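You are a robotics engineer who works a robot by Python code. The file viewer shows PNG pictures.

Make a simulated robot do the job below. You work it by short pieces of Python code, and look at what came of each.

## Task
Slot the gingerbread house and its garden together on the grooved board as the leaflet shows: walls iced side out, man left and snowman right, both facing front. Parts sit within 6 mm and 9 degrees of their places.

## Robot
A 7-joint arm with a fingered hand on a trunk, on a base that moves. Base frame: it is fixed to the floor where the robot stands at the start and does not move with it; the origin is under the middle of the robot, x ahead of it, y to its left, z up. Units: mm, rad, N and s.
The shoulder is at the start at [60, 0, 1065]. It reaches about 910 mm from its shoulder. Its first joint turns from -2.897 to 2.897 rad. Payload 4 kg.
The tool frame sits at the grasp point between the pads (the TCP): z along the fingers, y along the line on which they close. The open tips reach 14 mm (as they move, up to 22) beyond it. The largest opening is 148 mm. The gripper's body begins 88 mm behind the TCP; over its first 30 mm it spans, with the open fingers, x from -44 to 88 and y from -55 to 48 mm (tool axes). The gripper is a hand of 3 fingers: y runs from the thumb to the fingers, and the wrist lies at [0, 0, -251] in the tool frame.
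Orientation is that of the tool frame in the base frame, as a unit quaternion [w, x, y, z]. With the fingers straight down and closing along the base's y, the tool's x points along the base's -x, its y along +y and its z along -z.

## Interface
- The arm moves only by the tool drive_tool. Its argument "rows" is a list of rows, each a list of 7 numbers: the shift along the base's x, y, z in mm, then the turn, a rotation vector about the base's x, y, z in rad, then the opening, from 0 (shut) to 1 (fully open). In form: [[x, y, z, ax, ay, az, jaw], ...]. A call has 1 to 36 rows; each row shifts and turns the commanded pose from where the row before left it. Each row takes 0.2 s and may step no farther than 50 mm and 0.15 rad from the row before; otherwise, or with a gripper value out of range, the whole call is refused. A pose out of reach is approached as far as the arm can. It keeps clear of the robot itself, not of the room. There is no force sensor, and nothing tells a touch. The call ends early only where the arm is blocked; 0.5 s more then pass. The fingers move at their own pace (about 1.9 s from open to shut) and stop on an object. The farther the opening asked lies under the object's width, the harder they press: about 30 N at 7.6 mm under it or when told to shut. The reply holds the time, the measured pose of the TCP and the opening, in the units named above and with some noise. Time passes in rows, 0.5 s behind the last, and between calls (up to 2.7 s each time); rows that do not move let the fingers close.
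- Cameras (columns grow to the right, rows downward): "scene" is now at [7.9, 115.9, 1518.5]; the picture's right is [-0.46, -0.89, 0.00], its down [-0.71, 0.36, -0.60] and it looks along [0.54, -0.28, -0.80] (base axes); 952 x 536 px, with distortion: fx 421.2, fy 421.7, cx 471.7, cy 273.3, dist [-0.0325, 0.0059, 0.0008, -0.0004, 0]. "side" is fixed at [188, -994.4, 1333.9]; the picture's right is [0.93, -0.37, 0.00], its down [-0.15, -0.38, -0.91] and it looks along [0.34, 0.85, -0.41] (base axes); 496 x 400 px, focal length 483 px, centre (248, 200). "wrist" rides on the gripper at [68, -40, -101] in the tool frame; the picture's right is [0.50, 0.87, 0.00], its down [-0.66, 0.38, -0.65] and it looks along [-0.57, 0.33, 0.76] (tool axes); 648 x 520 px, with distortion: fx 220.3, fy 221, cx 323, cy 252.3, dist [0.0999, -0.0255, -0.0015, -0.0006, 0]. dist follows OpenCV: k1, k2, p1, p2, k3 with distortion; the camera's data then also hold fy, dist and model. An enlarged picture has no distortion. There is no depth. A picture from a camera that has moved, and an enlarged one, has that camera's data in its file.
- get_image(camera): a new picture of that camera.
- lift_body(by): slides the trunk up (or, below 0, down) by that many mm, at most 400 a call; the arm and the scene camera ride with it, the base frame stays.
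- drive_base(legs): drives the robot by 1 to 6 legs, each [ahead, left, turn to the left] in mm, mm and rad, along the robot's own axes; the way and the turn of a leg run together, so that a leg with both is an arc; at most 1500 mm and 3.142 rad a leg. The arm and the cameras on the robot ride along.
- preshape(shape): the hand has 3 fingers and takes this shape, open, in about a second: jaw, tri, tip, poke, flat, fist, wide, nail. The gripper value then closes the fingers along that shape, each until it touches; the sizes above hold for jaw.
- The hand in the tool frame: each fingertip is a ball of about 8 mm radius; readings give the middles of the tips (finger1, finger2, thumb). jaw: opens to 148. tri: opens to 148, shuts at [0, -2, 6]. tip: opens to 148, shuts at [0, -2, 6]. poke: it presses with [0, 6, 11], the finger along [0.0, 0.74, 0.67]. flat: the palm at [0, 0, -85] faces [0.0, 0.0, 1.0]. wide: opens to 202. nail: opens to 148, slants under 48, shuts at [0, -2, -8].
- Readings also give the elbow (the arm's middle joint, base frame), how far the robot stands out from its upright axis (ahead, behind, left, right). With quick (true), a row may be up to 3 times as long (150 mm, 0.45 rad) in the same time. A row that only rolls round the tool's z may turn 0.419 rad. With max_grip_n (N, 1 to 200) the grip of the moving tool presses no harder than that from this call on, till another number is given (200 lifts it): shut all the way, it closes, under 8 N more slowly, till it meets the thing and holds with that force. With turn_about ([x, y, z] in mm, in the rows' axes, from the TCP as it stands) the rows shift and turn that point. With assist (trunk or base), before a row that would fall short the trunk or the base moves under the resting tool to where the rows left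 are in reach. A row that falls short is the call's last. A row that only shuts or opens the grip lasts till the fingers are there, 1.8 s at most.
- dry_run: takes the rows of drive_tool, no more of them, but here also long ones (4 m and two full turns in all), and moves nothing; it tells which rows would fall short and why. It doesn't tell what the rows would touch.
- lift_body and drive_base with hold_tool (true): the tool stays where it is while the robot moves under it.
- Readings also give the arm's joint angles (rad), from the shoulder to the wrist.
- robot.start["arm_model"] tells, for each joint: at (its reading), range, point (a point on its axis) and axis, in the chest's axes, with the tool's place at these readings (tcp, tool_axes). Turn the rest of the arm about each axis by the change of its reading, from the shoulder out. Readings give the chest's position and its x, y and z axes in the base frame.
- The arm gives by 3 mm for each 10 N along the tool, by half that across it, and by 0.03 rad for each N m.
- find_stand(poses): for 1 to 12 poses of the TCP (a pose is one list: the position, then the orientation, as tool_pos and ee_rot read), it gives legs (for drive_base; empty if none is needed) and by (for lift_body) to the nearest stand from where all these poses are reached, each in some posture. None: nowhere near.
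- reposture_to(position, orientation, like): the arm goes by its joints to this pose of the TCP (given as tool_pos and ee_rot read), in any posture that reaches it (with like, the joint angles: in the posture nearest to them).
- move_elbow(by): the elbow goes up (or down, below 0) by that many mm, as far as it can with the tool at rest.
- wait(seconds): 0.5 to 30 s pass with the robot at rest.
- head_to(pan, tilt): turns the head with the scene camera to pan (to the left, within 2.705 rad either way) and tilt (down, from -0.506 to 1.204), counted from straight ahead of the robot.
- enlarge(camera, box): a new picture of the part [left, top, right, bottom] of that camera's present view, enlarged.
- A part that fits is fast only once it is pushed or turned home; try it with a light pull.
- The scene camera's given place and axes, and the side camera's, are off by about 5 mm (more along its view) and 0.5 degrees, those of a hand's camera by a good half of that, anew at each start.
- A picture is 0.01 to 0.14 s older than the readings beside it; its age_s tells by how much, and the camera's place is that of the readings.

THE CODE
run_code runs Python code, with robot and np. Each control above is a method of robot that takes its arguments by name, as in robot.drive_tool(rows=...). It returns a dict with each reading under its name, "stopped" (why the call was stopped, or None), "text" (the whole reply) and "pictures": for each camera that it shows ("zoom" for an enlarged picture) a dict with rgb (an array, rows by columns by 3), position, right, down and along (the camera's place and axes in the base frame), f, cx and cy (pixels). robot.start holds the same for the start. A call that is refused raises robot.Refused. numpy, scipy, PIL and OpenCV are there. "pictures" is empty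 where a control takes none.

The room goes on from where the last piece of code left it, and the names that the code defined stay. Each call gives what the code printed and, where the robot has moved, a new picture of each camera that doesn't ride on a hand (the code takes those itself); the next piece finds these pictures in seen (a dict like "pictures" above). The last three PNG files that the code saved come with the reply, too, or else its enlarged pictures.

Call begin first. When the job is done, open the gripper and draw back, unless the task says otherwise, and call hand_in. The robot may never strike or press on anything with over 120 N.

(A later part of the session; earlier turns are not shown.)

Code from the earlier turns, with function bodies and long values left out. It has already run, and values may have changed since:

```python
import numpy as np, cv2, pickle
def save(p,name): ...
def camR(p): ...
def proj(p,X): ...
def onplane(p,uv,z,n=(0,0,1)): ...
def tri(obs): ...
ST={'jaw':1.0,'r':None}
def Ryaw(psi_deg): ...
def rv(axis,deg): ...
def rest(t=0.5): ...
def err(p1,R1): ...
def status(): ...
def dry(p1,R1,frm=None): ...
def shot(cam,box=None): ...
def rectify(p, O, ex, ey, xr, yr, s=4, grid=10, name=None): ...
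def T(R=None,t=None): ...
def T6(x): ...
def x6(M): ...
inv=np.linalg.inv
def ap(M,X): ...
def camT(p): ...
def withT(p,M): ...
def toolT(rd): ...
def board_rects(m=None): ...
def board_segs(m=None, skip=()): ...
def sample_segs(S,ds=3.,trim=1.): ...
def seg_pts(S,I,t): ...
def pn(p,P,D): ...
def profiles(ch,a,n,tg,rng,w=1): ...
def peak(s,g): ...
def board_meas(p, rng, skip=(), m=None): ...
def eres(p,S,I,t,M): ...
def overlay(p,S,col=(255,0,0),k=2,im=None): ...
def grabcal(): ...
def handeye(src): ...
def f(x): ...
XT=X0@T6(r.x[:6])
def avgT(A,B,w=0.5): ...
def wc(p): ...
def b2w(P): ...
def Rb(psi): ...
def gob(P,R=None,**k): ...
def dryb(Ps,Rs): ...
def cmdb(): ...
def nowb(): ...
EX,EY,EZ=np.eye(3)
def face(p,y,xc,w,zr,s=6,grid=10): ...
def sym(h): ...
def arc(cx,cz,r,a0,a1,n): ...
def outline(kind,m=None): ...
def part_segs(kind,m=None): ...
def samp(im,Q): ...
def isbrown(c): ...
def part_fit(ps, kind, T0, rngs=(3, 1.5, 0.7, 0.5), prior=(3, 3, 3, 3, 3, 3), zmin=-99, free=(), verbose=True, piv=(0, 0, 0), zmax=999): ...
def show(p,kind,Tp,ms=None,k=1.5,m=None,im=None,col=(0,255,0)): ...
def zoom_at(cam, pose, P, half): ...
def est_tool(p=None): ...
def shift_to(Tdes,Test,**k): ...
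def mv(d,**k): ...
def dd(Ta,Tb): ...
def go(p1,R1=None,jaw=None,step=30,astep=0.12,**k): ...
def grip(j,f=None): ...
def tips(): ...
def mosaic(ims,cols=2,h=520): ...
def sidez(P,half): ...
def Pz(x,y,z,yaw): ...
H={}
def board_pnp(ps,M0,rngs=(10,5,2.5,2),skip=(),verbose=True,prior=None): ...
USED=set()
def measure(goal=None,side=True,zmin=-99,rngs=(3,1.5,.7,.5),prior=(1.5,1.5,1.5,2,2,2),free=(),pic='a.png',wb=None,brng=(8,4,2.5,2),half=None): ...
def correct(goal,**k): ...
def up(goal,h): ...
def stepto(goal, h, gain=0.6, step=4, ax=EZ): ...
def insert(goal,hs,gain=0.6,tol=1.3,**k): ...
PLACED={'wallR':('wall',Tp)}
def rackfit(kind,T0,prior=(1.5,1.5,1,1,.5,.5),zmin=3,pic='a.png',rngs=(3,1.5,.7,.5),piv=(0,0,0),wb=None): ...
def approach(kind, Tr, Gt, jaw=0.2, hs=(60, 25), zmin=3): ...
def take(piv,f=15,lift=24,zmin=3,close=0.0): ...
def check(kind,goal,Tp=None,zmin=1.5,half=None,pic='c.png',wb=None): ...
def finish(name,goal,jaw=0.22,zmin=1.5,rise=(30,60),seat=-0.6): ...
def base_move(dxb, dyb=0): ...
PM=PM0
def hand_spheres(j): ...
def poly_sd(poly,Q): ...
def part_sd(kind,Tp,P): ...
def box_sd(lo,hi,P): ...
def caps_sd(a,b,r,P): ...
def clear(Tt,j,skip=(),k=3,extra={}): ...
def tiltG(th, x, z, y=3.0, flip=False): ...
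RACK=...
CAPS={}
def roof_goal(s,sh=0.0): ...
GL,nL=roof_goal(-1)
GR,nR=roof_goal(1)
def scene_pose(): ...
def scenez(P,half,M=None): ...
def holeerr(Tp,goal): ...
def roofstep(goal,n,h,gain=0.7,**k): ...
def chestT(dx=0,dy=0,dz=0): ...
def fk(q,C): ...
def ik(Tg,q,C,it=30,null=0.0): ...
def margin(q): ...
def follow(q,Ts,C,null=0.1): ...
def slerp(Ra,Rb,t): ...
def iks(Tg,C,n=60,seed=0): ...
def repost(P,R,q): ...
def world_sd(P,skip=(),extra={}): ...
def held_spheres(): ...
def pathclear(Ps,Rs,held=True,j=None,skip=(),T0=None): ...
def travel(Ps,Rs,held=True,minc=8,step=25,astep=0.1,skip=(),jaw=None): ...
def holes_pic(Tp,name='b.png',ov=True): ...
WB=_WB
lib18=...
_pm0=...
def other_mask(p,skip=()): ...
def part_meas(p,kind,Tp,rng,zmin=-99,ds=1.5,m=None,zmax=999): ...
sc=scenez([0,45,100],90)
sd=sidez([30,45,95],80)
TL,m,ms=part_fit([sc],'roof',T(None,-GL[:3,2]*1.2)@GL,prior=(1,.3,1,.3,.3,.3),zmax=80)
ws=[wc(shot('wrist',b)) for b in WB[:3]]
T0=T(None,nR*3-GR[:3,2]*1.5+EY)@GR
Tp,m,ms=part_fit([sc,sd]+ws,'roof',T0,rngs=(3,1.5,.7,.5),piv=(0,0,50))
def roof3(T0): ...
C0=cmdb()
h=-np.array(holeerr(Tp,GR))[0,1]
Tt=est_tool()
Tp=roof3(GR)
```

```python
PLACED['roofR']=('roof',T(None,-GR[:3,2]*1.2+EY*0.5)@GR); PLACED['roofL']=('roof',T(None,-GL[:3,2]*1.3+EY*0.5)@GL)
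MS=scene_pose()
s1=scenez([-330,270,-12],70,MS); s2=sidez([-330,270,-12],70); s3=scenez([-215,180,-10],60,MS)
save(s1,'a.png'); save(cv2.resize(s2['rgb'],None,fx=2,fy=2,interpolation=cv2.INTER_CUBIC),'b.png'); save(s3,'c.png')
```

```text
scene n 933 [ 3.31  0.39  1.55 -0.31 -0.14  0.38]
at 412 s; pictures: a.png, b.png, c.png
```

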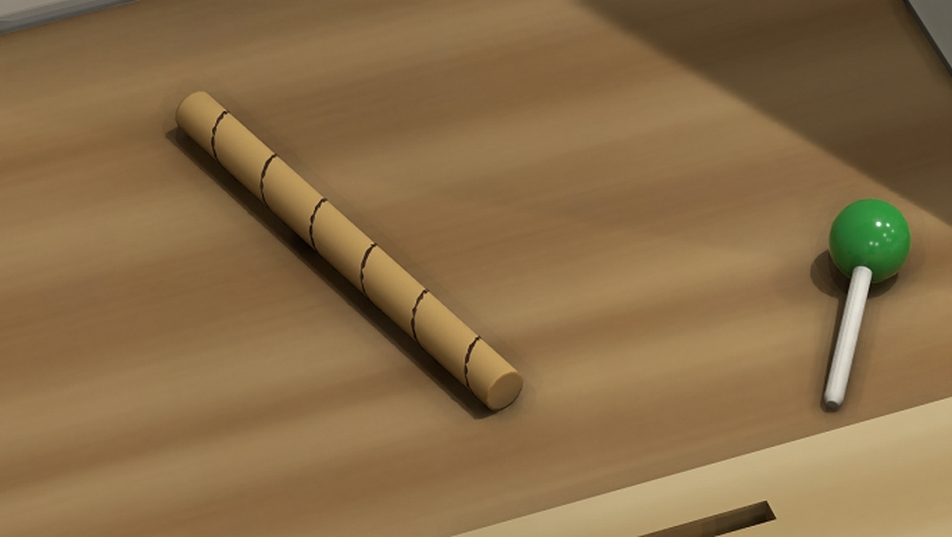

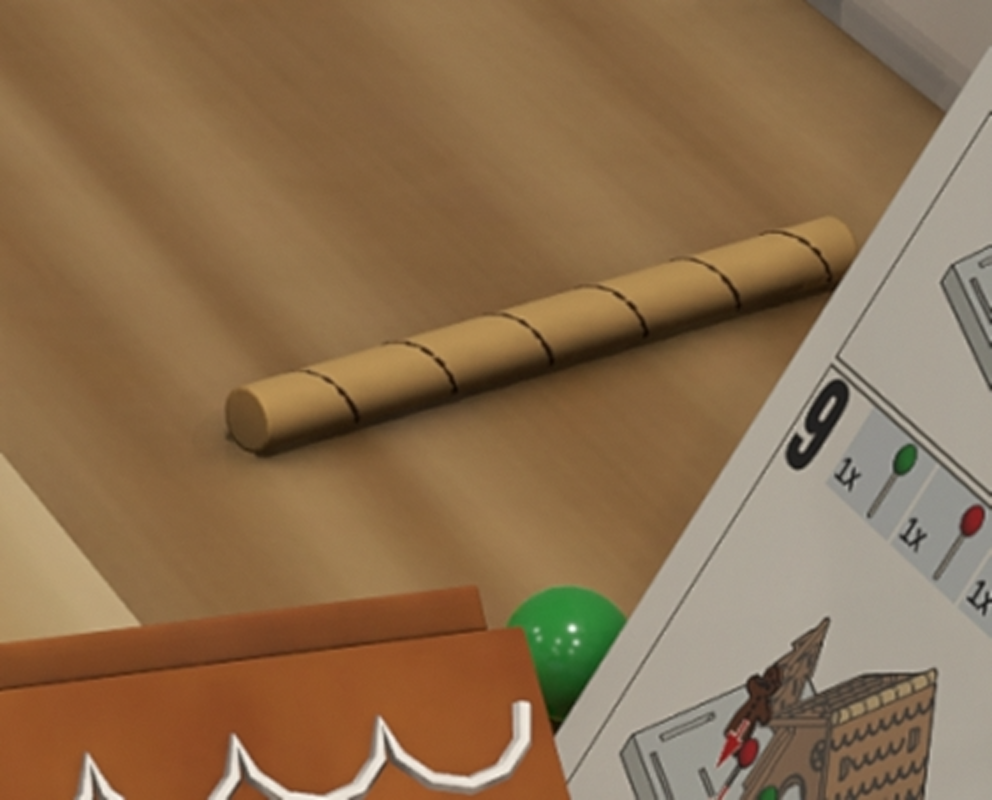

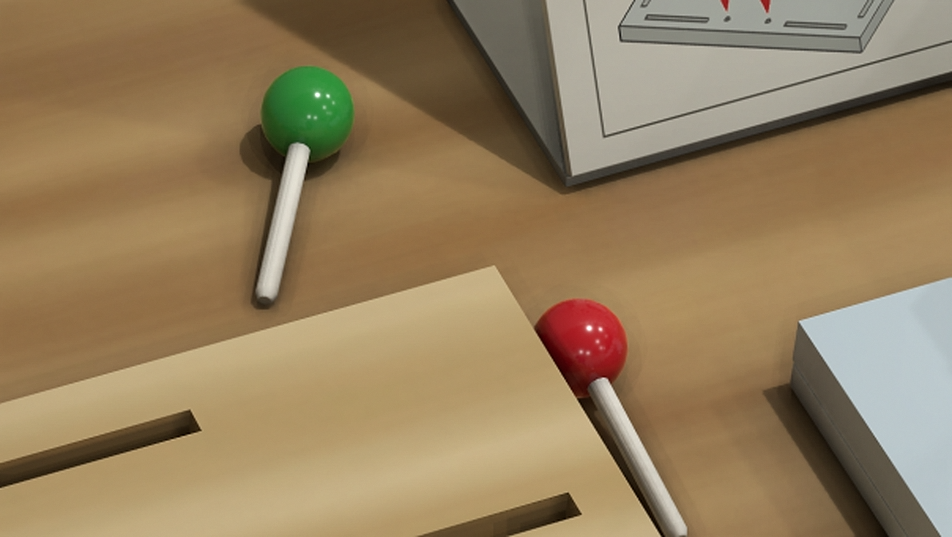

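```python
A,e=tri([(s1,(505,390)),(s2,(123,210))]); print(A,e)
B=onplane(s1,(193,110),A[2]); print(B,tri([(s1,(193,110)),(s2,(417.5,124))]),np.linalg.norm(B-A))
d=np.linalg.norm(A-s2['position']); print('diam',66/2*d/s2['f'])
g,e=tri([(s3,(307.5,112.5)),(s2,(568/2,650/2))]); print('green',g,e,'r',46*np.linalg.norm(g-s3['position'])/s3['f'])
for nm,uv,z in(('gtip',(265,300),-15.5),('red',(578,347),g[2]),('rtip',(680,535),-15.5),('leaf',(567,186),-18),('boardfoot',(791,386),-18),('rackcorner',(495,266),0)): print(nm,onplane(s3,uv,z))
print(tri([(s3,(791,386))]*1+[(withT(s3,T(camR(s3),[-160,130,500]))|{'cx':0,'cy':0,'right':EX,'down':-EY,'along':-EZ},(0,0))]))
print('wall foot',onplane(s1,(0,33),-18),onplane(s1,(140,0),-18))
```

```text
[-337.31  226.37  -13.69] [0.18 0.18]
[-380.82  359.42  -13.69] (array([-380.79,  359.5 ,  -13.96]), array([0.15, 0.15])) 139.9822388453417
diam 11.622188293629415
green [-231.09  239.83   -8.8 ] [0.01 0.01] r 10.830538923214808
gtip [-260.48  193.05  -15.5 ]
red [-204.19  148.05   -8.8 ]
rtip [-203.91   94.22  -15.5 ]
leaf [-180.7   204.44  -18.  ]
boardfoot [-160.71  127.92  -18.  ]
rackcorner [-215.18  169.87    0.  ]
(array([-159.78,  129.86,  -20.14]), array([0.25, 0.25]))
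wall foot [-420.7   415.04  -18.  ] [-380.32  414.44  -18.  ]
at 412 s; pictures: none, as the robot has not moved
```

```python
ZT=-20.
SA=np.array([-337.3,226.4,-14]); SB=np.array([-380.8,359.5,-14]); su=(SB-SA)/np.linalg.norm(SB-SA)
CAPS.update(stick=[(SA,SB,6)],green=[([-231.1,239.8,-9],[-231.1,239.8,-9],11),([-231.1,239.8,-9],[-261,192,-17.5],2.5)],red=[([-204.2,148,-9],[-204.2,148,-9],11),([-204.2,148,-9],[-204,93,-17.5],2.5)])
ST['mask']=None; ST['bprior']=None
C0=cmdb(); Rv=Ryaw(-70)
travel([C0[:3,3]+[0,0,80],[-150,20,290],[-380,20,300]],[C0[:3,:3],slerp(C0[:3,:3],Rv,.5),Rv],held=False); status()
repost([-390,0,290],Ryaw(198),[0.2,0.3,0,1.6,0,1.25,-2.0])
psi=np.degrees(np.arctan2(-su[1],-su[0]))-90
def stick_grasp(s,tilt):
    R=Ryaw(psi); R=rv(np.cross(EZ,-su),tilt)@R; P=SA+su*s+[0,0,2.6+12*np.sin(np.radians(tilt))]+3.5*R[:,1]-6*R[:,2]; return T(R,P)
for fw in (0,30,45):
  for s,tilt in((35,0),(35,4),(50,4)):
    Tg=stick_grasp(s,tilt); q,e,_=ik(Tg,[0,1.2,0,0.8,0,1.2,-1.8],chestT(100,fw,0),60); print(fw,s,tilt,q,'%.1f'%e,Tg[:3,2])
print(chestT()[:3,3])
```

```text
path [(50.7, 'roofR', 'thtip', 0.17), (110.8, 'roofL', 'thtip', 0.06), (194.7, 'B2', 'f2tip', 0.58)] every row is in reach
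pos [519.4, 1.6, 1159.8] q [-0.003, 0.782, -0.624, -0.001] w 28.6 tips [[19.3, 11.5, 6.2], [-19.2, 11.0, 6.0], [0.5, -21.4, 6.6]] 
  J [0.087, 0.319, -0.251, 1.471, 0.086, 1.363, 2.562] elbow [216.6, 110.8, 1441.9] chest [18.4, 132.5, 1132.4] base [16.9, 133.0, -0.009] t 418.8
pos [503.1, 17.7, 1149.4] q [-0.002, -0.096, 0.995, 0.0] w 28.6 tips [[19.3, 11.5, 6.2], [-19.2, 11.0, 6.0], [0.5, -21.4, 6.6]] 
  J [0.288, 0.255, 0.044, 1.585, -0.014, 1.307, -2.016] elbow [193.3, 97.0, 1451.9] chest [18.5, 132.5, 1132.4] base [16.9, 133.0, -0.009] t 423.2
(array([-0.02, -0.78, -0.85]), array([ 0.02, -0.23, -0.23]))
0 35 0 [ 0.11  1.59 -0.    0.03  0.    1.51 -1.89] 33.6 [ 0.  0. -1.]
0 35 4 [ 0.12  1.6   0.01  0.03  0.01  1.44 -1.9 ] 16.7 [-0.02  0.07 -1.  ]
0 50 4 [ 0.11  1.59  0.01  0.03  0.01  1.44 -1.89] 30.9 [-0.02  0.07 -1.  ]
30 35 0 [ 0.11  1.54 -0.    0.15  0.    1.45 -1.89] 1.1 [ 0.  0. -1.]
30 35 4 [ 0.12  1.29  0.01  0.66  0.02  1.12 -1.9 ] 0.0 [-0.02  0.07 -1.  ]
30 50 4 [ 0.11  1.43  0.01  0.37  0.01  1.27 -1.89] 0.0 [-0.02  0.07 -1.  ]
45 35 0 [ 0.11  1.3  -0.    0.63  0.    1.2  -1.89] 0.0 [ 0.  0. -1.]
45 35 4 [ 0.12  1.21  0.01  0.84  0.02  1.03 -1.9 ] 0.0 [-0.02  0.07 -1.  ]
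45 50 4 [ 0.12  1.28  0.01  0.67  0.02  1.12 -1.89] 0.0 [-0.02  0.07 -1.  ]
[-443.85 -495.25  273.85]
at 423 s; pictures: scene, side
```

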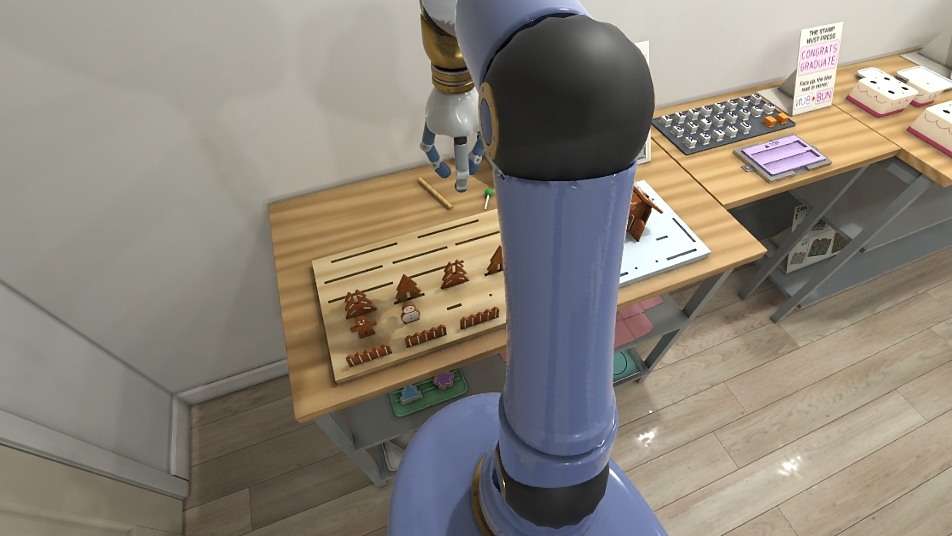

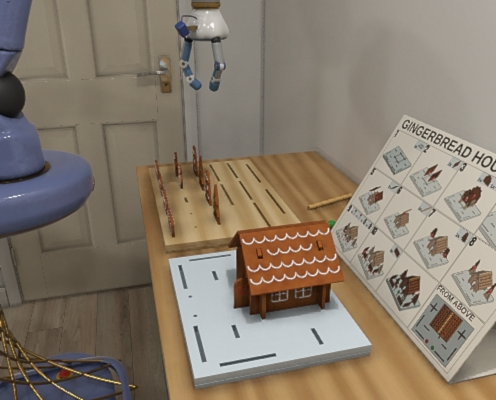

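```python
base_move(95); base_move(0,43); print(chestT()[:3,3])
des=stick_grasp(42,2)
travel([des[:3,3]+[0,-60,130],des[:3,3]+[0,0,45]],[des[:3,:3]]*2,held=False,jaw=0.27); status()
Tt=est_tool(); print(dd(Tt,des))
def stick_segs(p,A,B,r):
    u=(B-A)/np.linalg.norm(B-A); v=np.cross(u,A-p['position']); v/=np.linalg.norm(v); w=np.cross(u,v)
    S=[(A+s*r*v,B+s*r*v) for s in(-1,1)]
    for E in(A,B):
        c=[E+r*(np.cos(a)*v+np.sin(a)*w) for a in np.linspace(0,2*np.pi,17)]; S+=list(zip(c[:-1],c[1:]))
    return np.array(S)
ps=[wc(shot('wrist',b)) for b in ([200,60,460,330],[240,100,420,250])]+[sidez((SA+SB)/2+[0,0,30],70)]
save(mosaic([overlay(p,stick_segs(p,SA,SB,6),k=1.3) for p in ps],cols=3,h=500),'a.png')
```

```text
base [16.9, 133.0, -0.009] -> [7.9, 42.7, -0.011] tool moved [88.97  0.27  0.3 ] None
base [7.9, 42.7, -0.011] -> [46.0, 39.0, -0.011] tool moved [ 1.28 41.69 -1.1 ] None
[-353.84 -453.83  274.15]
  path [(110.1, 'rack', 'f1tip', 1.0), (36.0, 'stick', 'f1tip', 1.0)] every row is in reach
pos [765.4, -49.2, 899.9] q [0.016, -0.096, 0.995, 0.001] w 40.2 tips [[24.3, 14.6, 6.0], [-25.1, 13.8, 5.8], [-0.3, -28.4, 6.0]] 
  J [0.145, 1.267, 0.072, 0.564, -0.061, 1.281, -1.881] elbow [437.2, -10.6, 1198.5] chest [48.5, 38.0, 1132.7] base [46.1, 39.0, -0.011] t 432.5
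[-3.44  2.67 46.38 -0.12 -0.07  0.13]
at 432 s; pictures: scene, side, a.png
```

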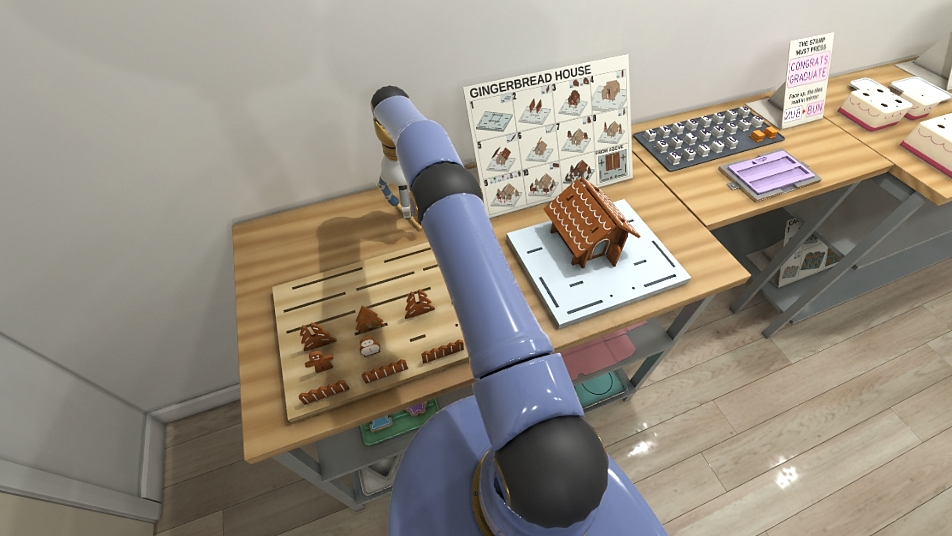

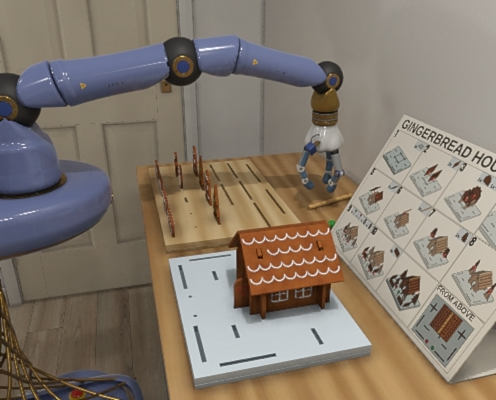

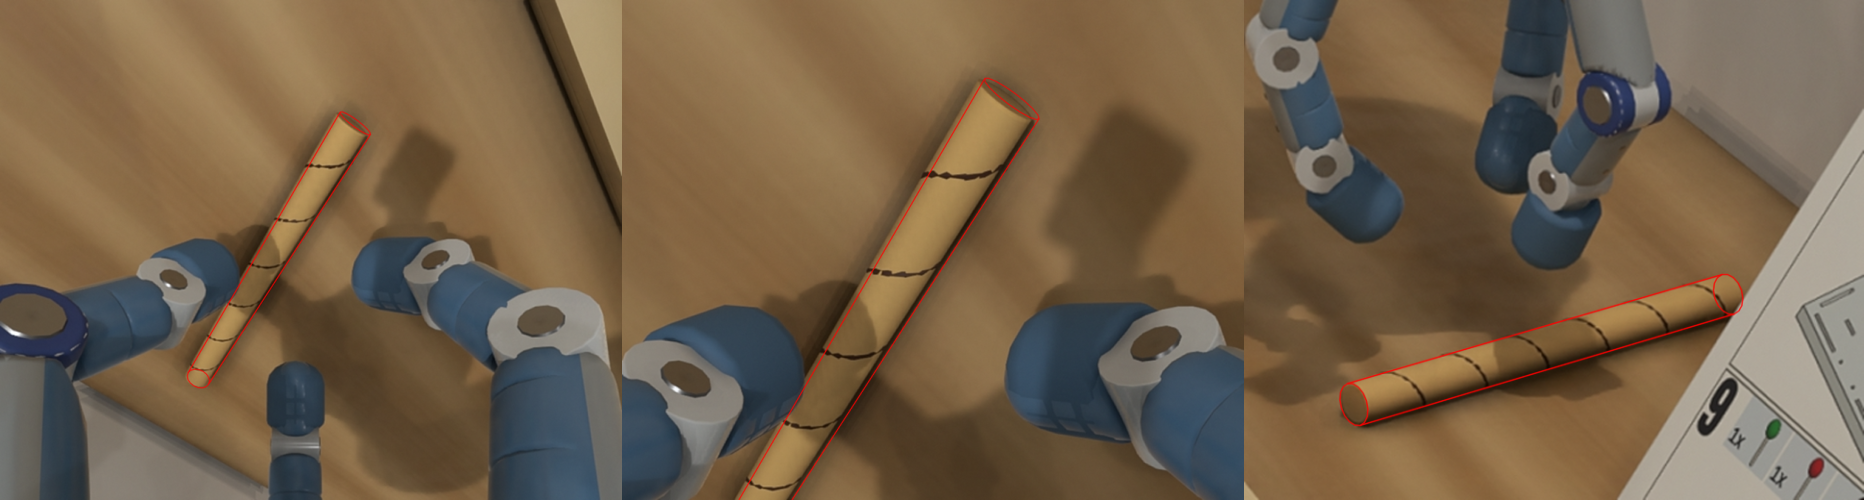

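```python
des=T(None,des[:3,1]*0.7)@des
shift_to(up(des,16),Tt,step=8); rest(); Tt=est_tool(); print(dd(Tt,des))
shift_to(up(des,4),Tt,step=4); rest(); Tt=est_tool(); print(dd(Tt,des))
shift_to(up(des,0.3),Tt,step=2); rest(); Tt=est_tool(); print(dd(Tt,des)); tips(); print(ap(Tt,ST['r']['fingertips']))
def stickpic(A,B,half=45,c=None):
    ps=[wc(shot('wrist',b)) for b in ([200,60,460,330],[250,170,400,300])]+[sidez(est_tool()[:3,3] if c is None else c,half)]
    save(mosaic([overlay(p,stick_segs(p,A,B,6),k=1.3) for p in ps],cols=3,h=500),'a.png'); return ps
ps=stickpic(SA,SB)
```

```text
[ 2.24 -0.91 16.23 -0.13 -0.06  0.11]
[-0.73 -1.52  4.14 -0.15 -0.08  0.12]
[ 0.59  1.02  1.86  0.11  0.4  -0.3 ]
w 41.1 [[23.2, 13.6, 5.0], [-25.1, 13.8, 5.8], [-0.3, -28.4, 6.0]]
[[-359.64  239.78   -8.94]
 [-374.59  285.7    -7.87]
 [-326.84  275.01   -9.29]]
at 437 s; pictures: scene, side, a.png
```

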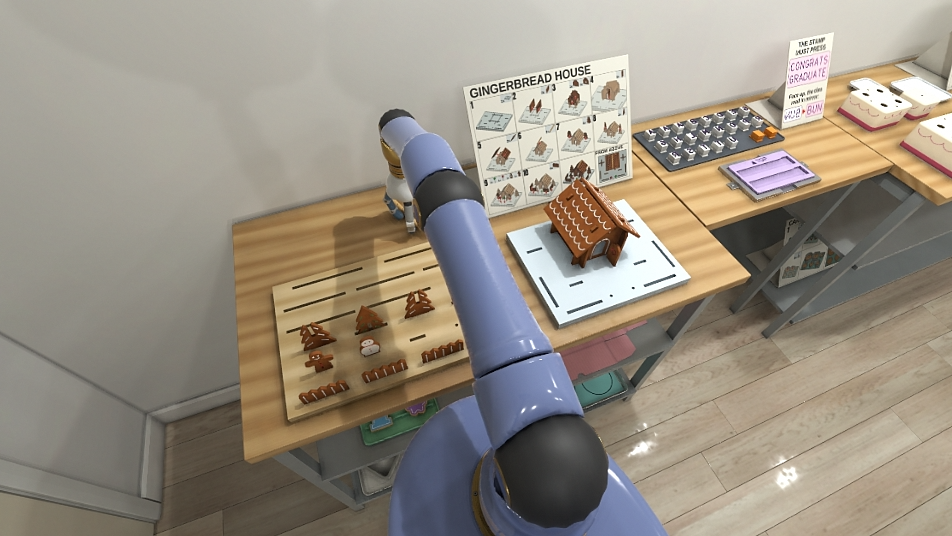

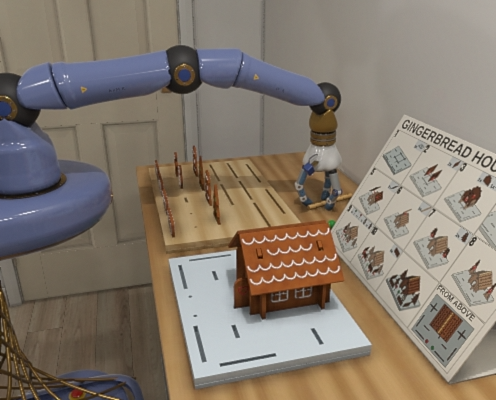

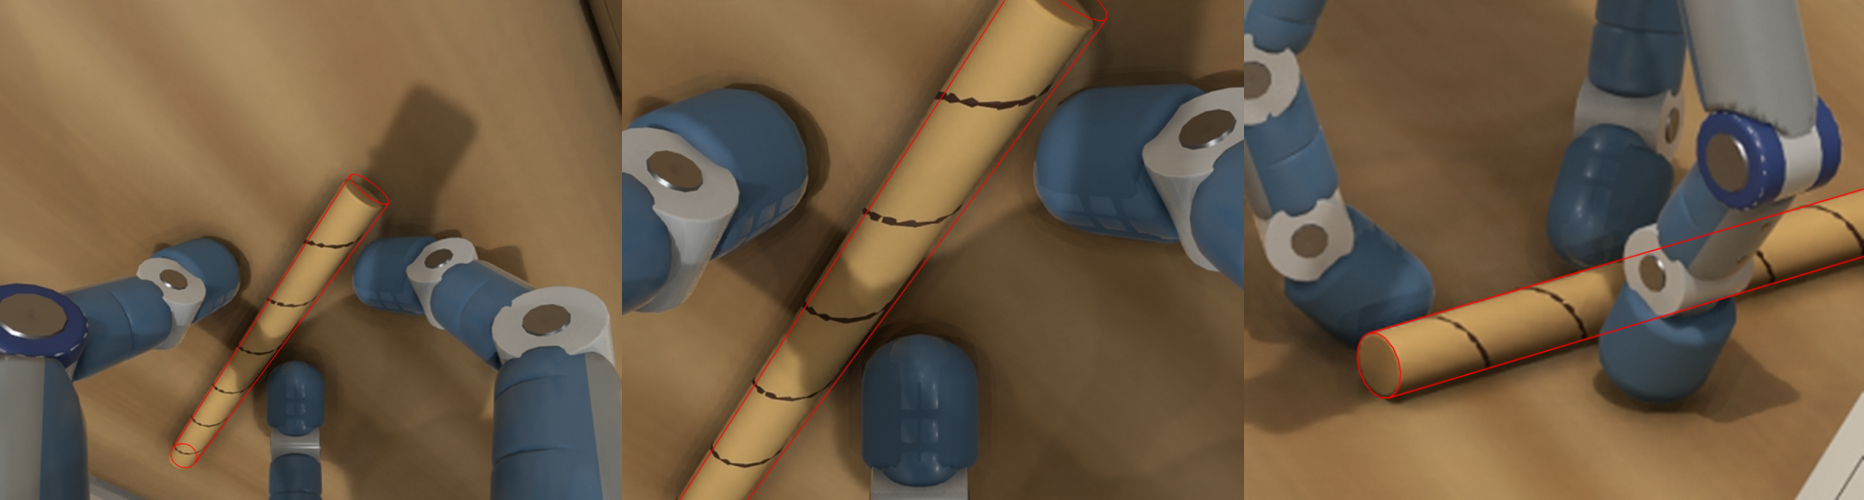

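```python
mv([0,0,-2.5],step=1.3); rest(); Tt=est_tool(); print(dd(Tt,des)); tips()
grip(0.0,7); rest(1); tips(); Tt=est_tool(); print(dd(Tt,des))
GA,GB=ap(inv(Tt),[SA,SB]); 
mv([0,0,16],step=4); rest(); tips(); Tt=est_tool()
ps=stickpic(*ap(Tt,[GA,GB]),half=70,c=ap(Tt,(GA+GB)/2))
```

```text
[ 0.97  0.46  2.12 -0.01  0.42 -0.36]
w 40.3 [[24.4, 13.4, 6.6], [-25.1, 13.8, 5.8], [-0.3, -28.4, 6.0]]
w 17.5 [[15.0, 9.6, 3.1], [-7.7, 8.1, 5.2], [-0.3, -14.1, 5.2]]
[ 2.41  1.71  0.8   0.56  0.25 -0.31]
w 15.6 [[14.5, 7.2, 3.0], [-8.3, 5.7, 5.4], [-0.1, -14.8, 5.8]]
at 442 s; pictures: scene, side, a.png
```

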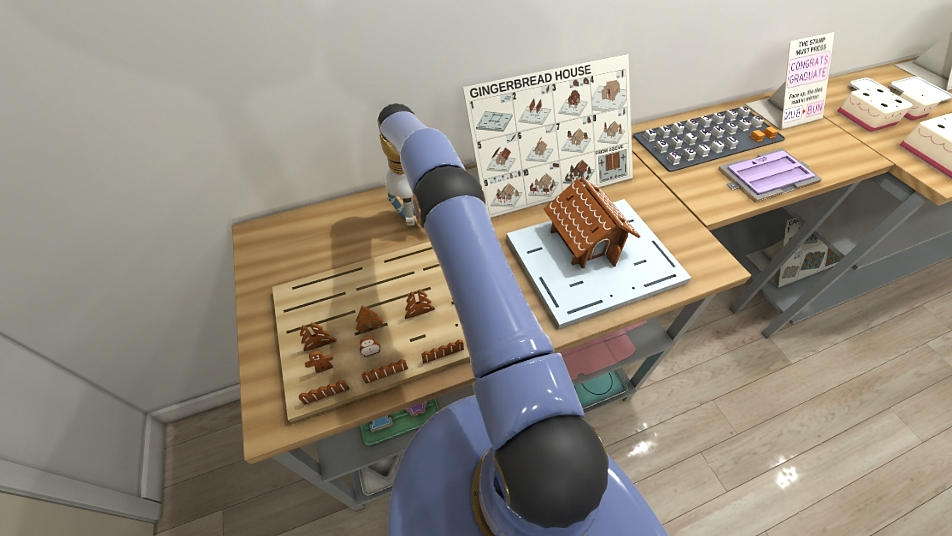

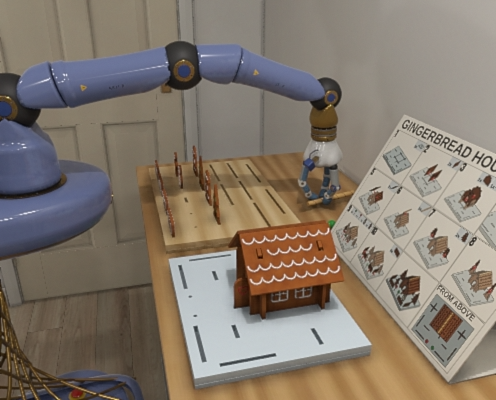

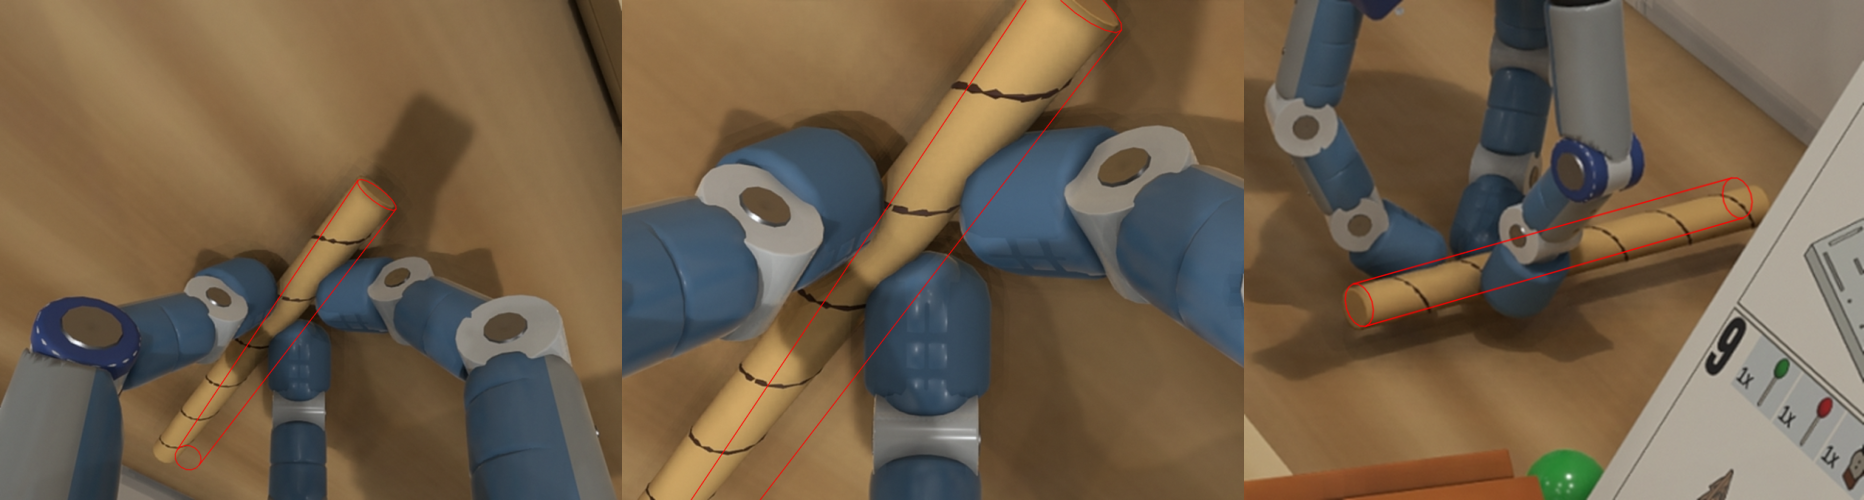

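```python
A,e1=tri([(ps[0],(391,203)),(ps[2],(90.4,244))]); B,e2=tri([(ps[0],(173.7,468)),(ps[2],(411,165.6))]); print(A,B,e1,e2,np.linalg.norm(B-A))
GA,GB=ap(inv(Tt),[A,B]); print(GA,GB,GA+(GB-GA)*GA[0]/(GA[0]-GB[0]))
rest(2); tips(); Tt=est_tool(); ps=stickpic(*ap(Tt,[GA,GB]),half=70,c=ap(Tt,(GA+GB)/2))
```

```text
[-338.01  225.64   -2.68] [-370.54  359.88   -1.86] [0.5 0.5] [0.14 0.14] 138.12911782328516
[43.15 -1.56  7.86] [-94.55 -11.35  12.8 ] [ 0.   -4.63  9.41]
w 16.8 [[14.5, 7.2, 3.0], [-8.3, 5.7, 5.4], [-0.1, -14.8, 5.8]]
at 444 s; pictures: scene, side, a.png
```

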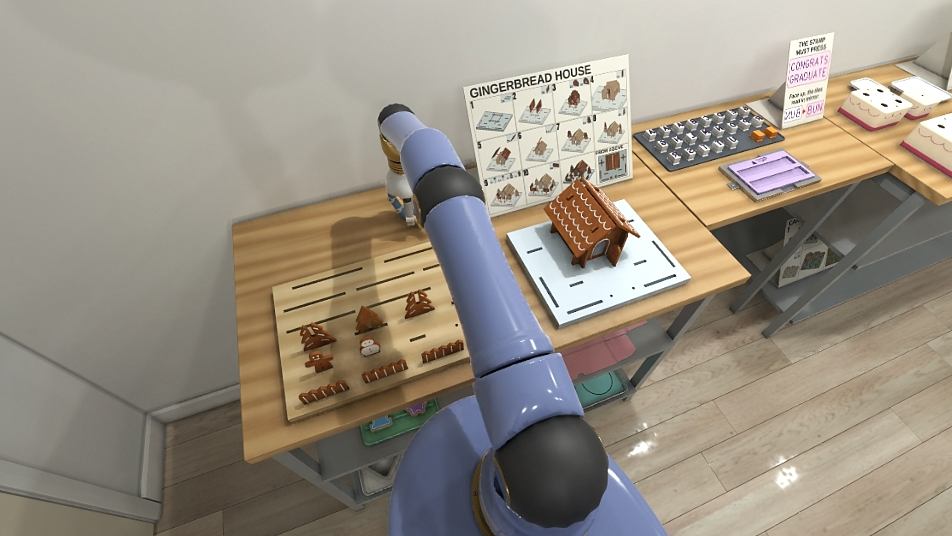

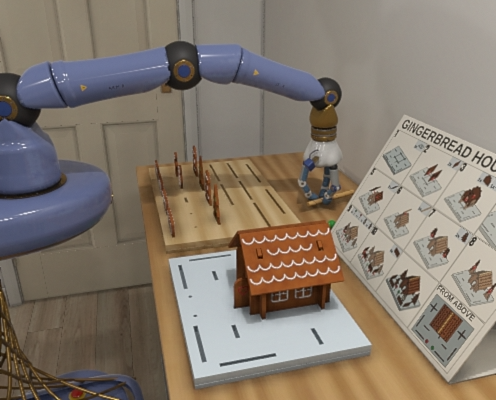

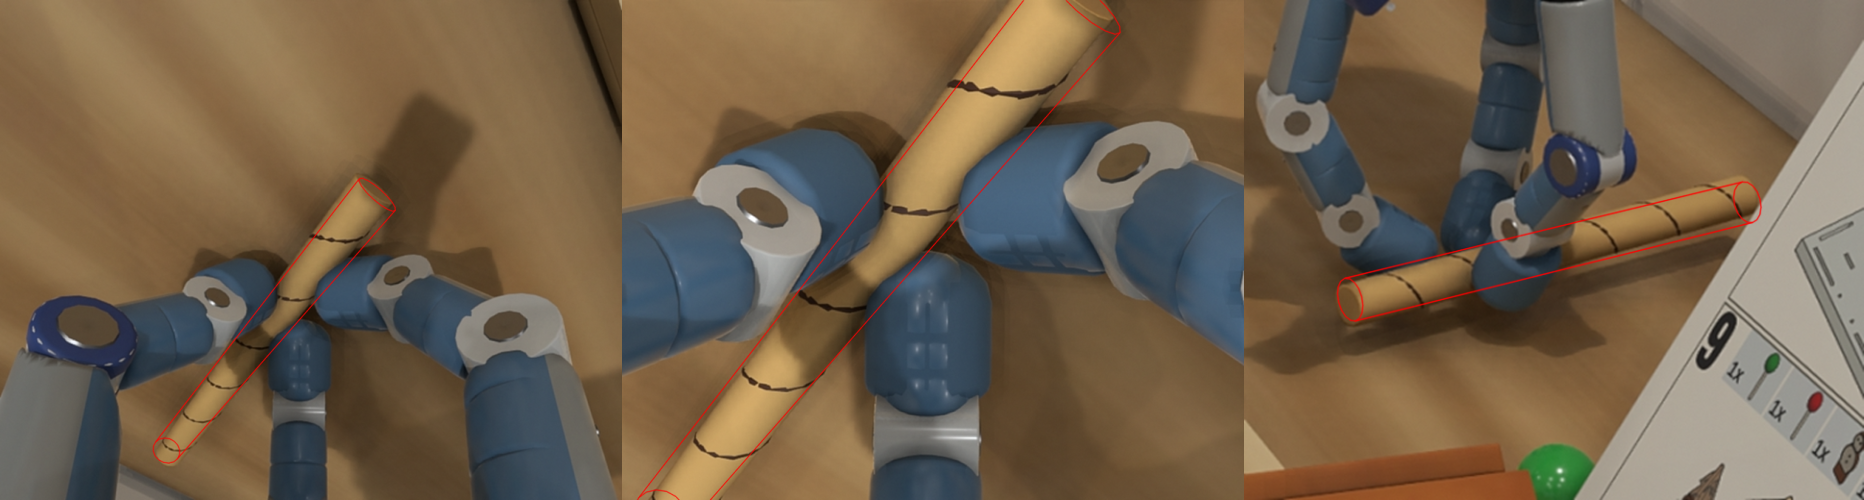

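```python
ref=ps[1]['rgb'].copy(); ref0=ps[0]['rgb'].copy()
H['spheres']=np.c_[np.linspace(GA,GB,15),np.full(15,6.)]; CAPS.pop('stick')
C0=cmdb()
travel([C0[:3,3]+[0,-10,25],[-335,80,32]],[C0[:3,:3]]*2,step=10,minc=5); tips()
Tt=est_tool(); ps=stickpic(*ap(Tt,[GA,GB]),half=70,c=ap(Tt,(GA+GB)/2))
```

```text
path [(23.9, 'table', 'HELD', 0.5), (16.3, 'rack', 'HELD', 0.36)] every row is in reach
w 16.9 [[14.5, 7.2, 3.0], [-8.3, 5.7, 5.4], [-0.1, -14.8, 5.8]]
at 450 s; pictures: scene, side, a.png
```

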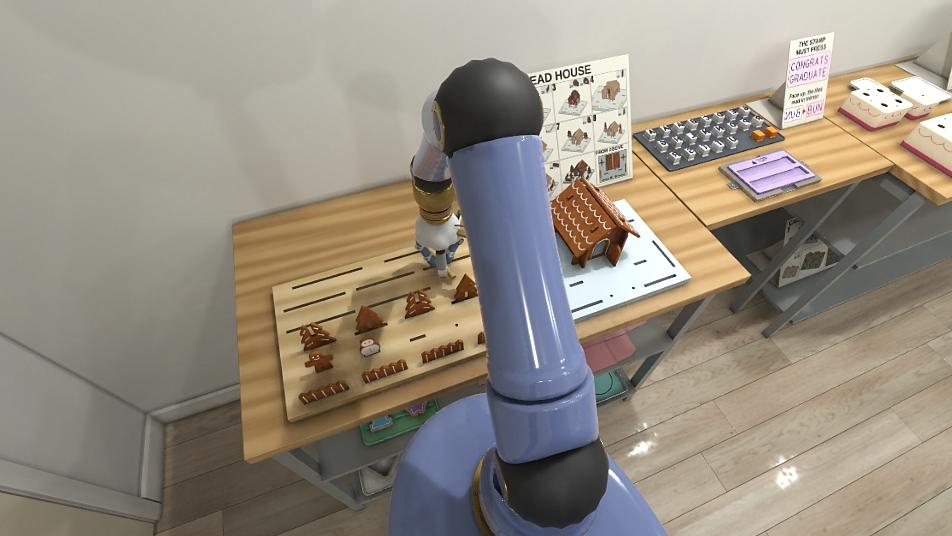

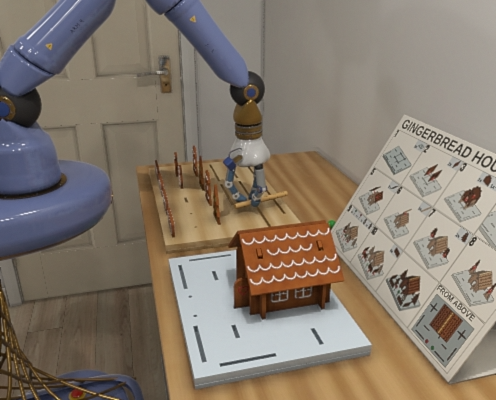

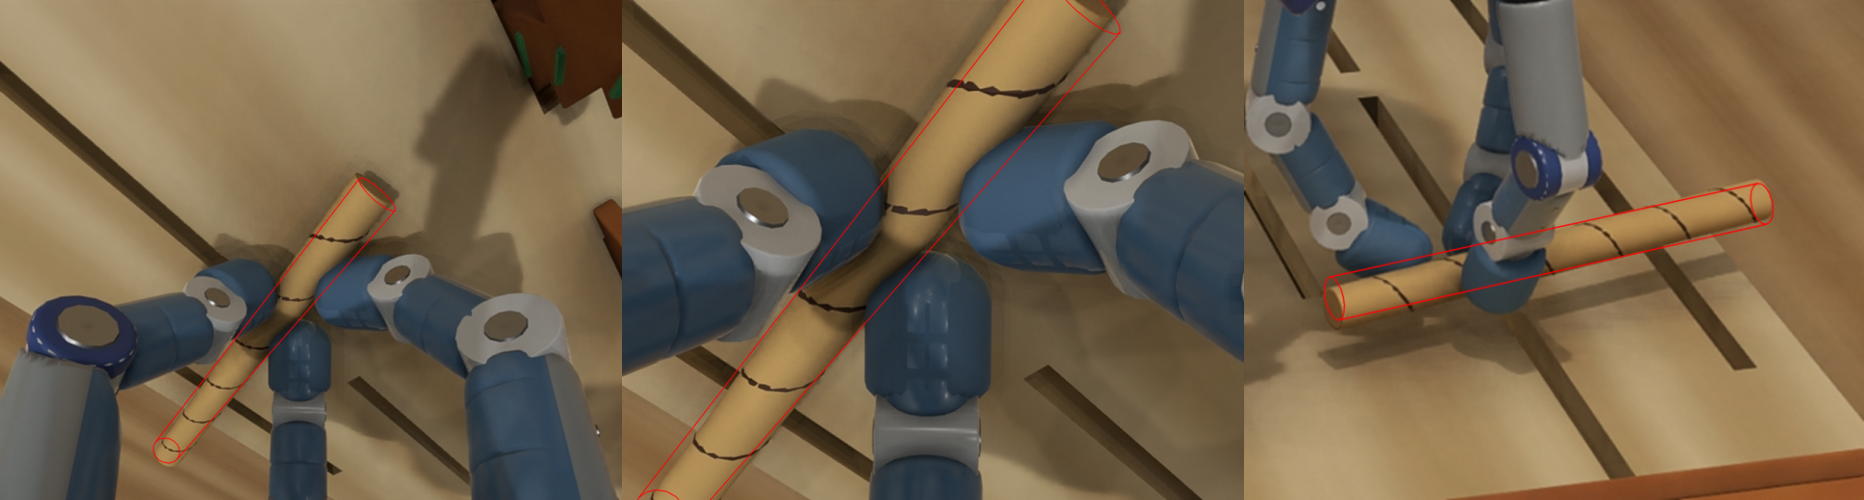

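```python
def stickG(GA,GB):
    y=(GB-GA)/np.linalg.norm(GB-GA); z=np.array([0,0,-1.]); z=z-y*(z@y); z/=np.linalg.norm(z); return T(np.c_[np.cross(y,z),y,z],(GA+GB)/2)
GS=stickG(GA,GB); goalS=Pz(0,45.5,127.4,0); pl=goalS@inv(GS); print(clear(pl,0.11),clear(pl,0.24))
C0=cmdb()
travel([[-300,70,120],[-150,30,185],pl[:3,3]+[0,0,45],pl[:3,3]+[0,0,14]],[C0[:3,:3],pl[:3,:3],pl[:3,:3],pl[:3,:3]],step=12,astep=0.05,minc=5); tips()
WB=([180,0,470,240],[20,0,330,250],[320,0,630,250],[100,100,550,460])
def tool_vis():
    ps=[wc(shot('wrist',b)) for b in WB]; M,bm=board_pnp(ps,camT(ps[0]),skip=USED,rngs=(8,4,2.5,2),prior=(1,1,1,.2,.2,.2)); return M@inv(XT),M
def stickviews():
    Tt,M=tool_vis(); A,B=ap(Tt@GS,[[0,-70,0],[0,70,0]]); print('A',A,'B',B)
    ps=[withT(shot('wrist',[220,140,440,370]),M),sidez((A+B)/2,65),scenez((A+B)/2,55)]
    ims=[overlay(p,stick_segs(p,A,B,6),k=1.3) for p in ps]
    save(mosaic(ims[:2],h=650),'a.png'); save(ims[2],'b.png'); return Tt,ps
Tt,ps=stickviews()
```

```text
[(-0.2, 'roofL', 'f1tip'), (0.1, 'roofR', 'thtip'), (7.1, 'gF', 'f1tip')] [(2.4, 'roofL', 'f1tip'), (6.5, 'roofR', 'thtip'), (8.2, 'gF', 'f1tip')]
  path [(28.9, 'rack', 'HELD', 0.14), (49.9, 'B2', 'HELD', 0.07), (41.9, 'roofR', 'HELD', 1.0), (11.5, 'roofR', 'HELD', 1.0)] every row is in reach
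w 12.8 [[11.0, 8.1, 3.7], [-3.2, 7.5, 3.8], [-0.4, -13.1, 5.1]]
pnp n 647 med px 0.07 corr [-0.02 -1.01  0.75 -0.06  0.02  0.04] sd [0.14 0.14 0.07 0.03 0.02 0.01]
A [  0.21 -24.96 141.09] B [ -0.9  115.04 140.26]
  scene n 744 [ 4.19  0.8   1.14 -0.29 -0.2   0.38]
at 460 s; pictures: scene, side, a.png, b.png
```

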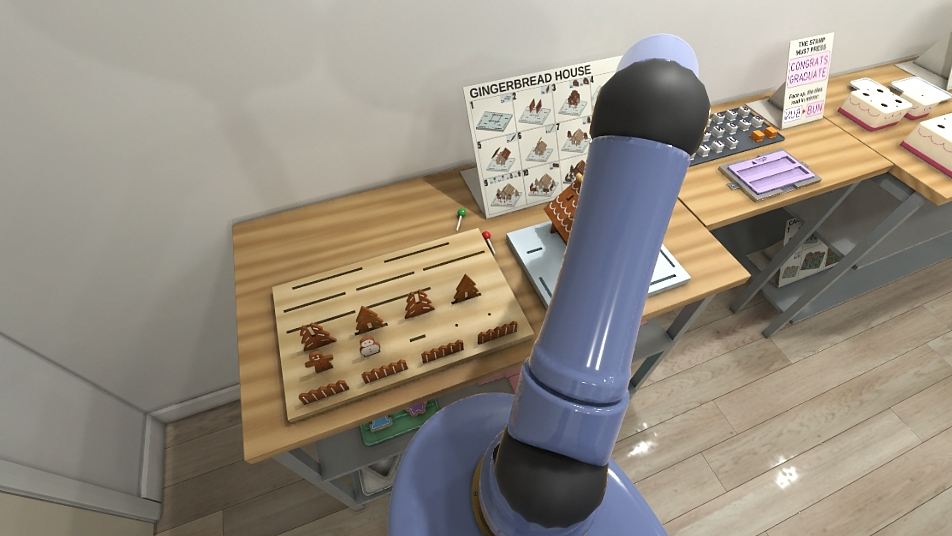

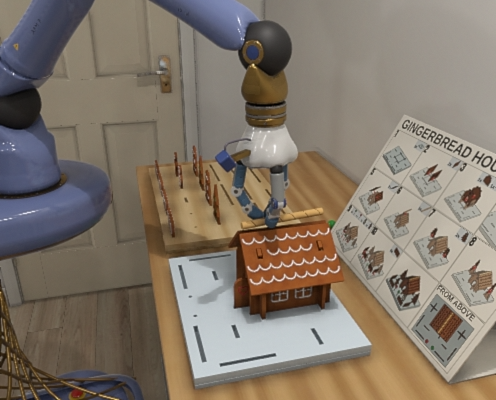

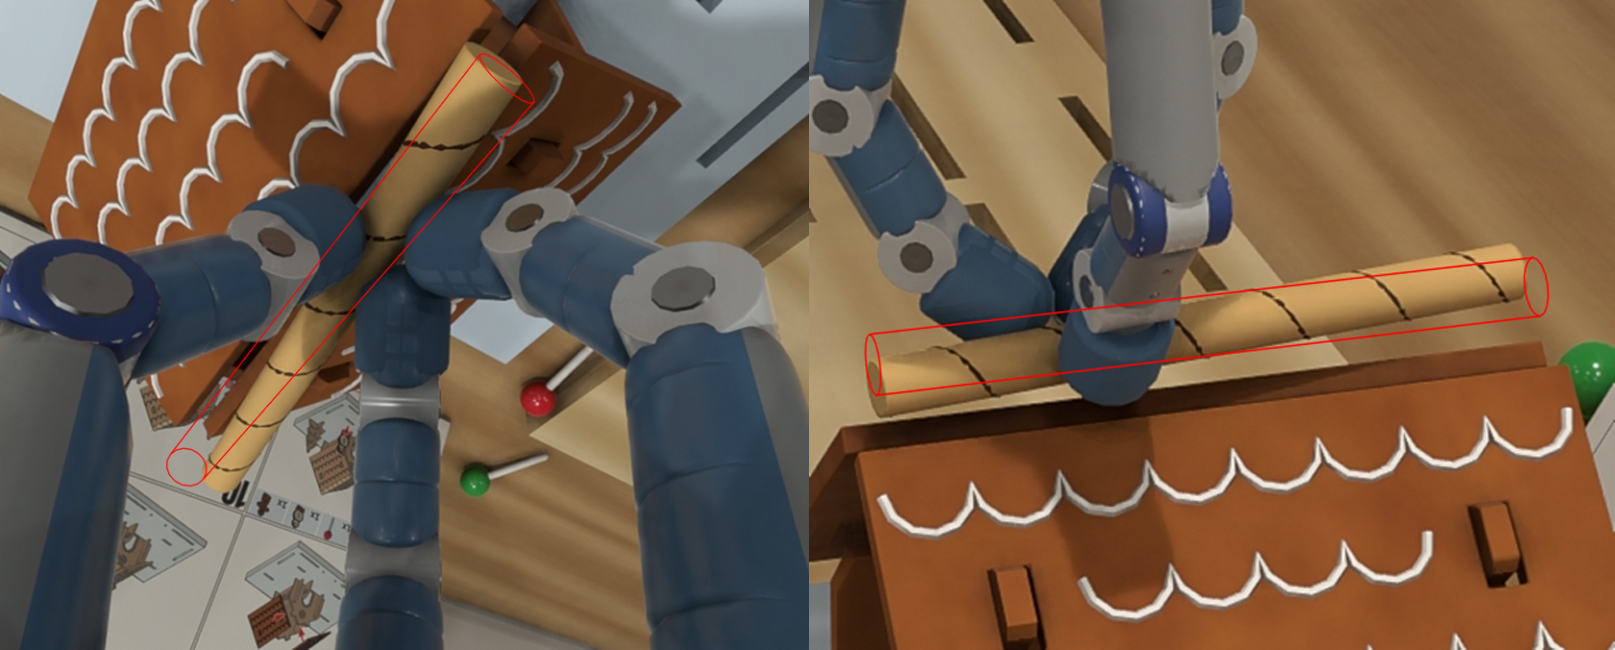

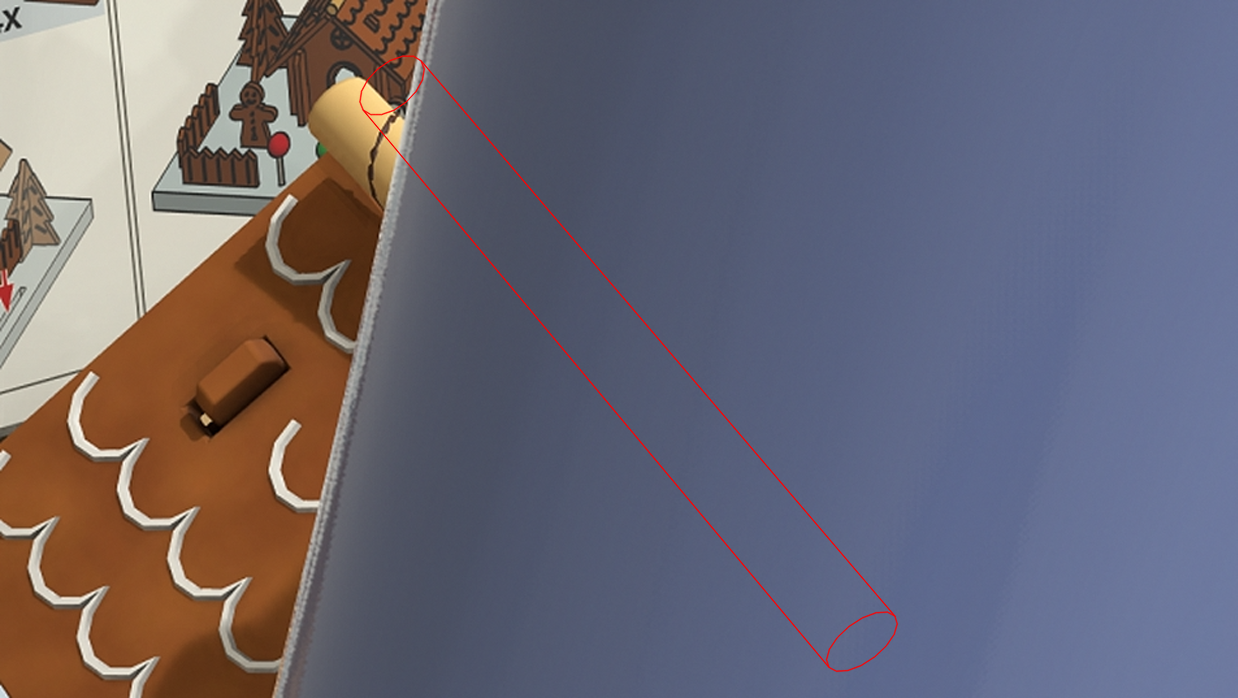

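```python
A,e1=tri([(ps[0],(394.4,50.4)),(ps[1],(41.8,238.8))]); B,e2=tri([(ps[0],(176,377.6)),(ps[1],(433.8,167.4)),(ps[2],(260,83))]); print(A,B,e1,e2,np.linalg.norm(B-A))
GA,GB=ap(inv(Tt),[A,B]); print(GA,GB,GA+(GB-GA)*GA[0]/(GA[0]-GB[0]))
GS=stickG(GA,GB); pl=goalS@inv(GS); print(clear(pl,0.09),clear(pl,0.24))
shift_to(up(pl,4),Tt,step=4,astep=0.03); rest(); tips()
def stickviews():
    Tt,M=tool_vis(); A,B=ap(Tt@GS,[[0,-70,0],[0,70,0]]); print('A',A,'B',B)
    ps=[withT(shot('wrist',[220,140,440,370]),M),sidez((A+B)/2,65)]
    ims=[overlay(p,stick_segs(p,A,B,6),k=1.3) for p in ps]
    save(mosaic(ims[:2],h=650),'a.png'); return Tt,ps
Tt,ps=stickviews()
```

```text
[  2.57 -24.69 137.16] [-10.95 114.49 138.82] [0.1 0.1] [0.44 0.29 0.23] 139.84847997884327
[44.12 -3.86 11.77] [-95.68  -1.36  14.27] [ 0.   -3.07 12.56]
[(1.9, 'roofL', 'f1tip'), (2.6, 'roofR', 'thtip'), (10.3, 'gF', 'f1tip')] [(5.3, 'roofL', 'f1tip'), (9.9, 'roofR', 'thtip'), (11.2, 'gF', 'f1tip')]
w 12.8 [[11.0, 8.1, 3.7], [-3.2, 7.5, 3.8], [-0.4, -13.1, 5.1]]
pnp n 652 med px 0.07 corr [ 0.33 -0.55  0.2  -0.02  0.06  0.  ] sd [0.13 0.12 0.06 0.03 0.02 0.01]
A [ -0.49 -23.27 131.68] B [ -0.12 116.73 132.06]
at 461 s; pictures: scene, side, a.png
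```

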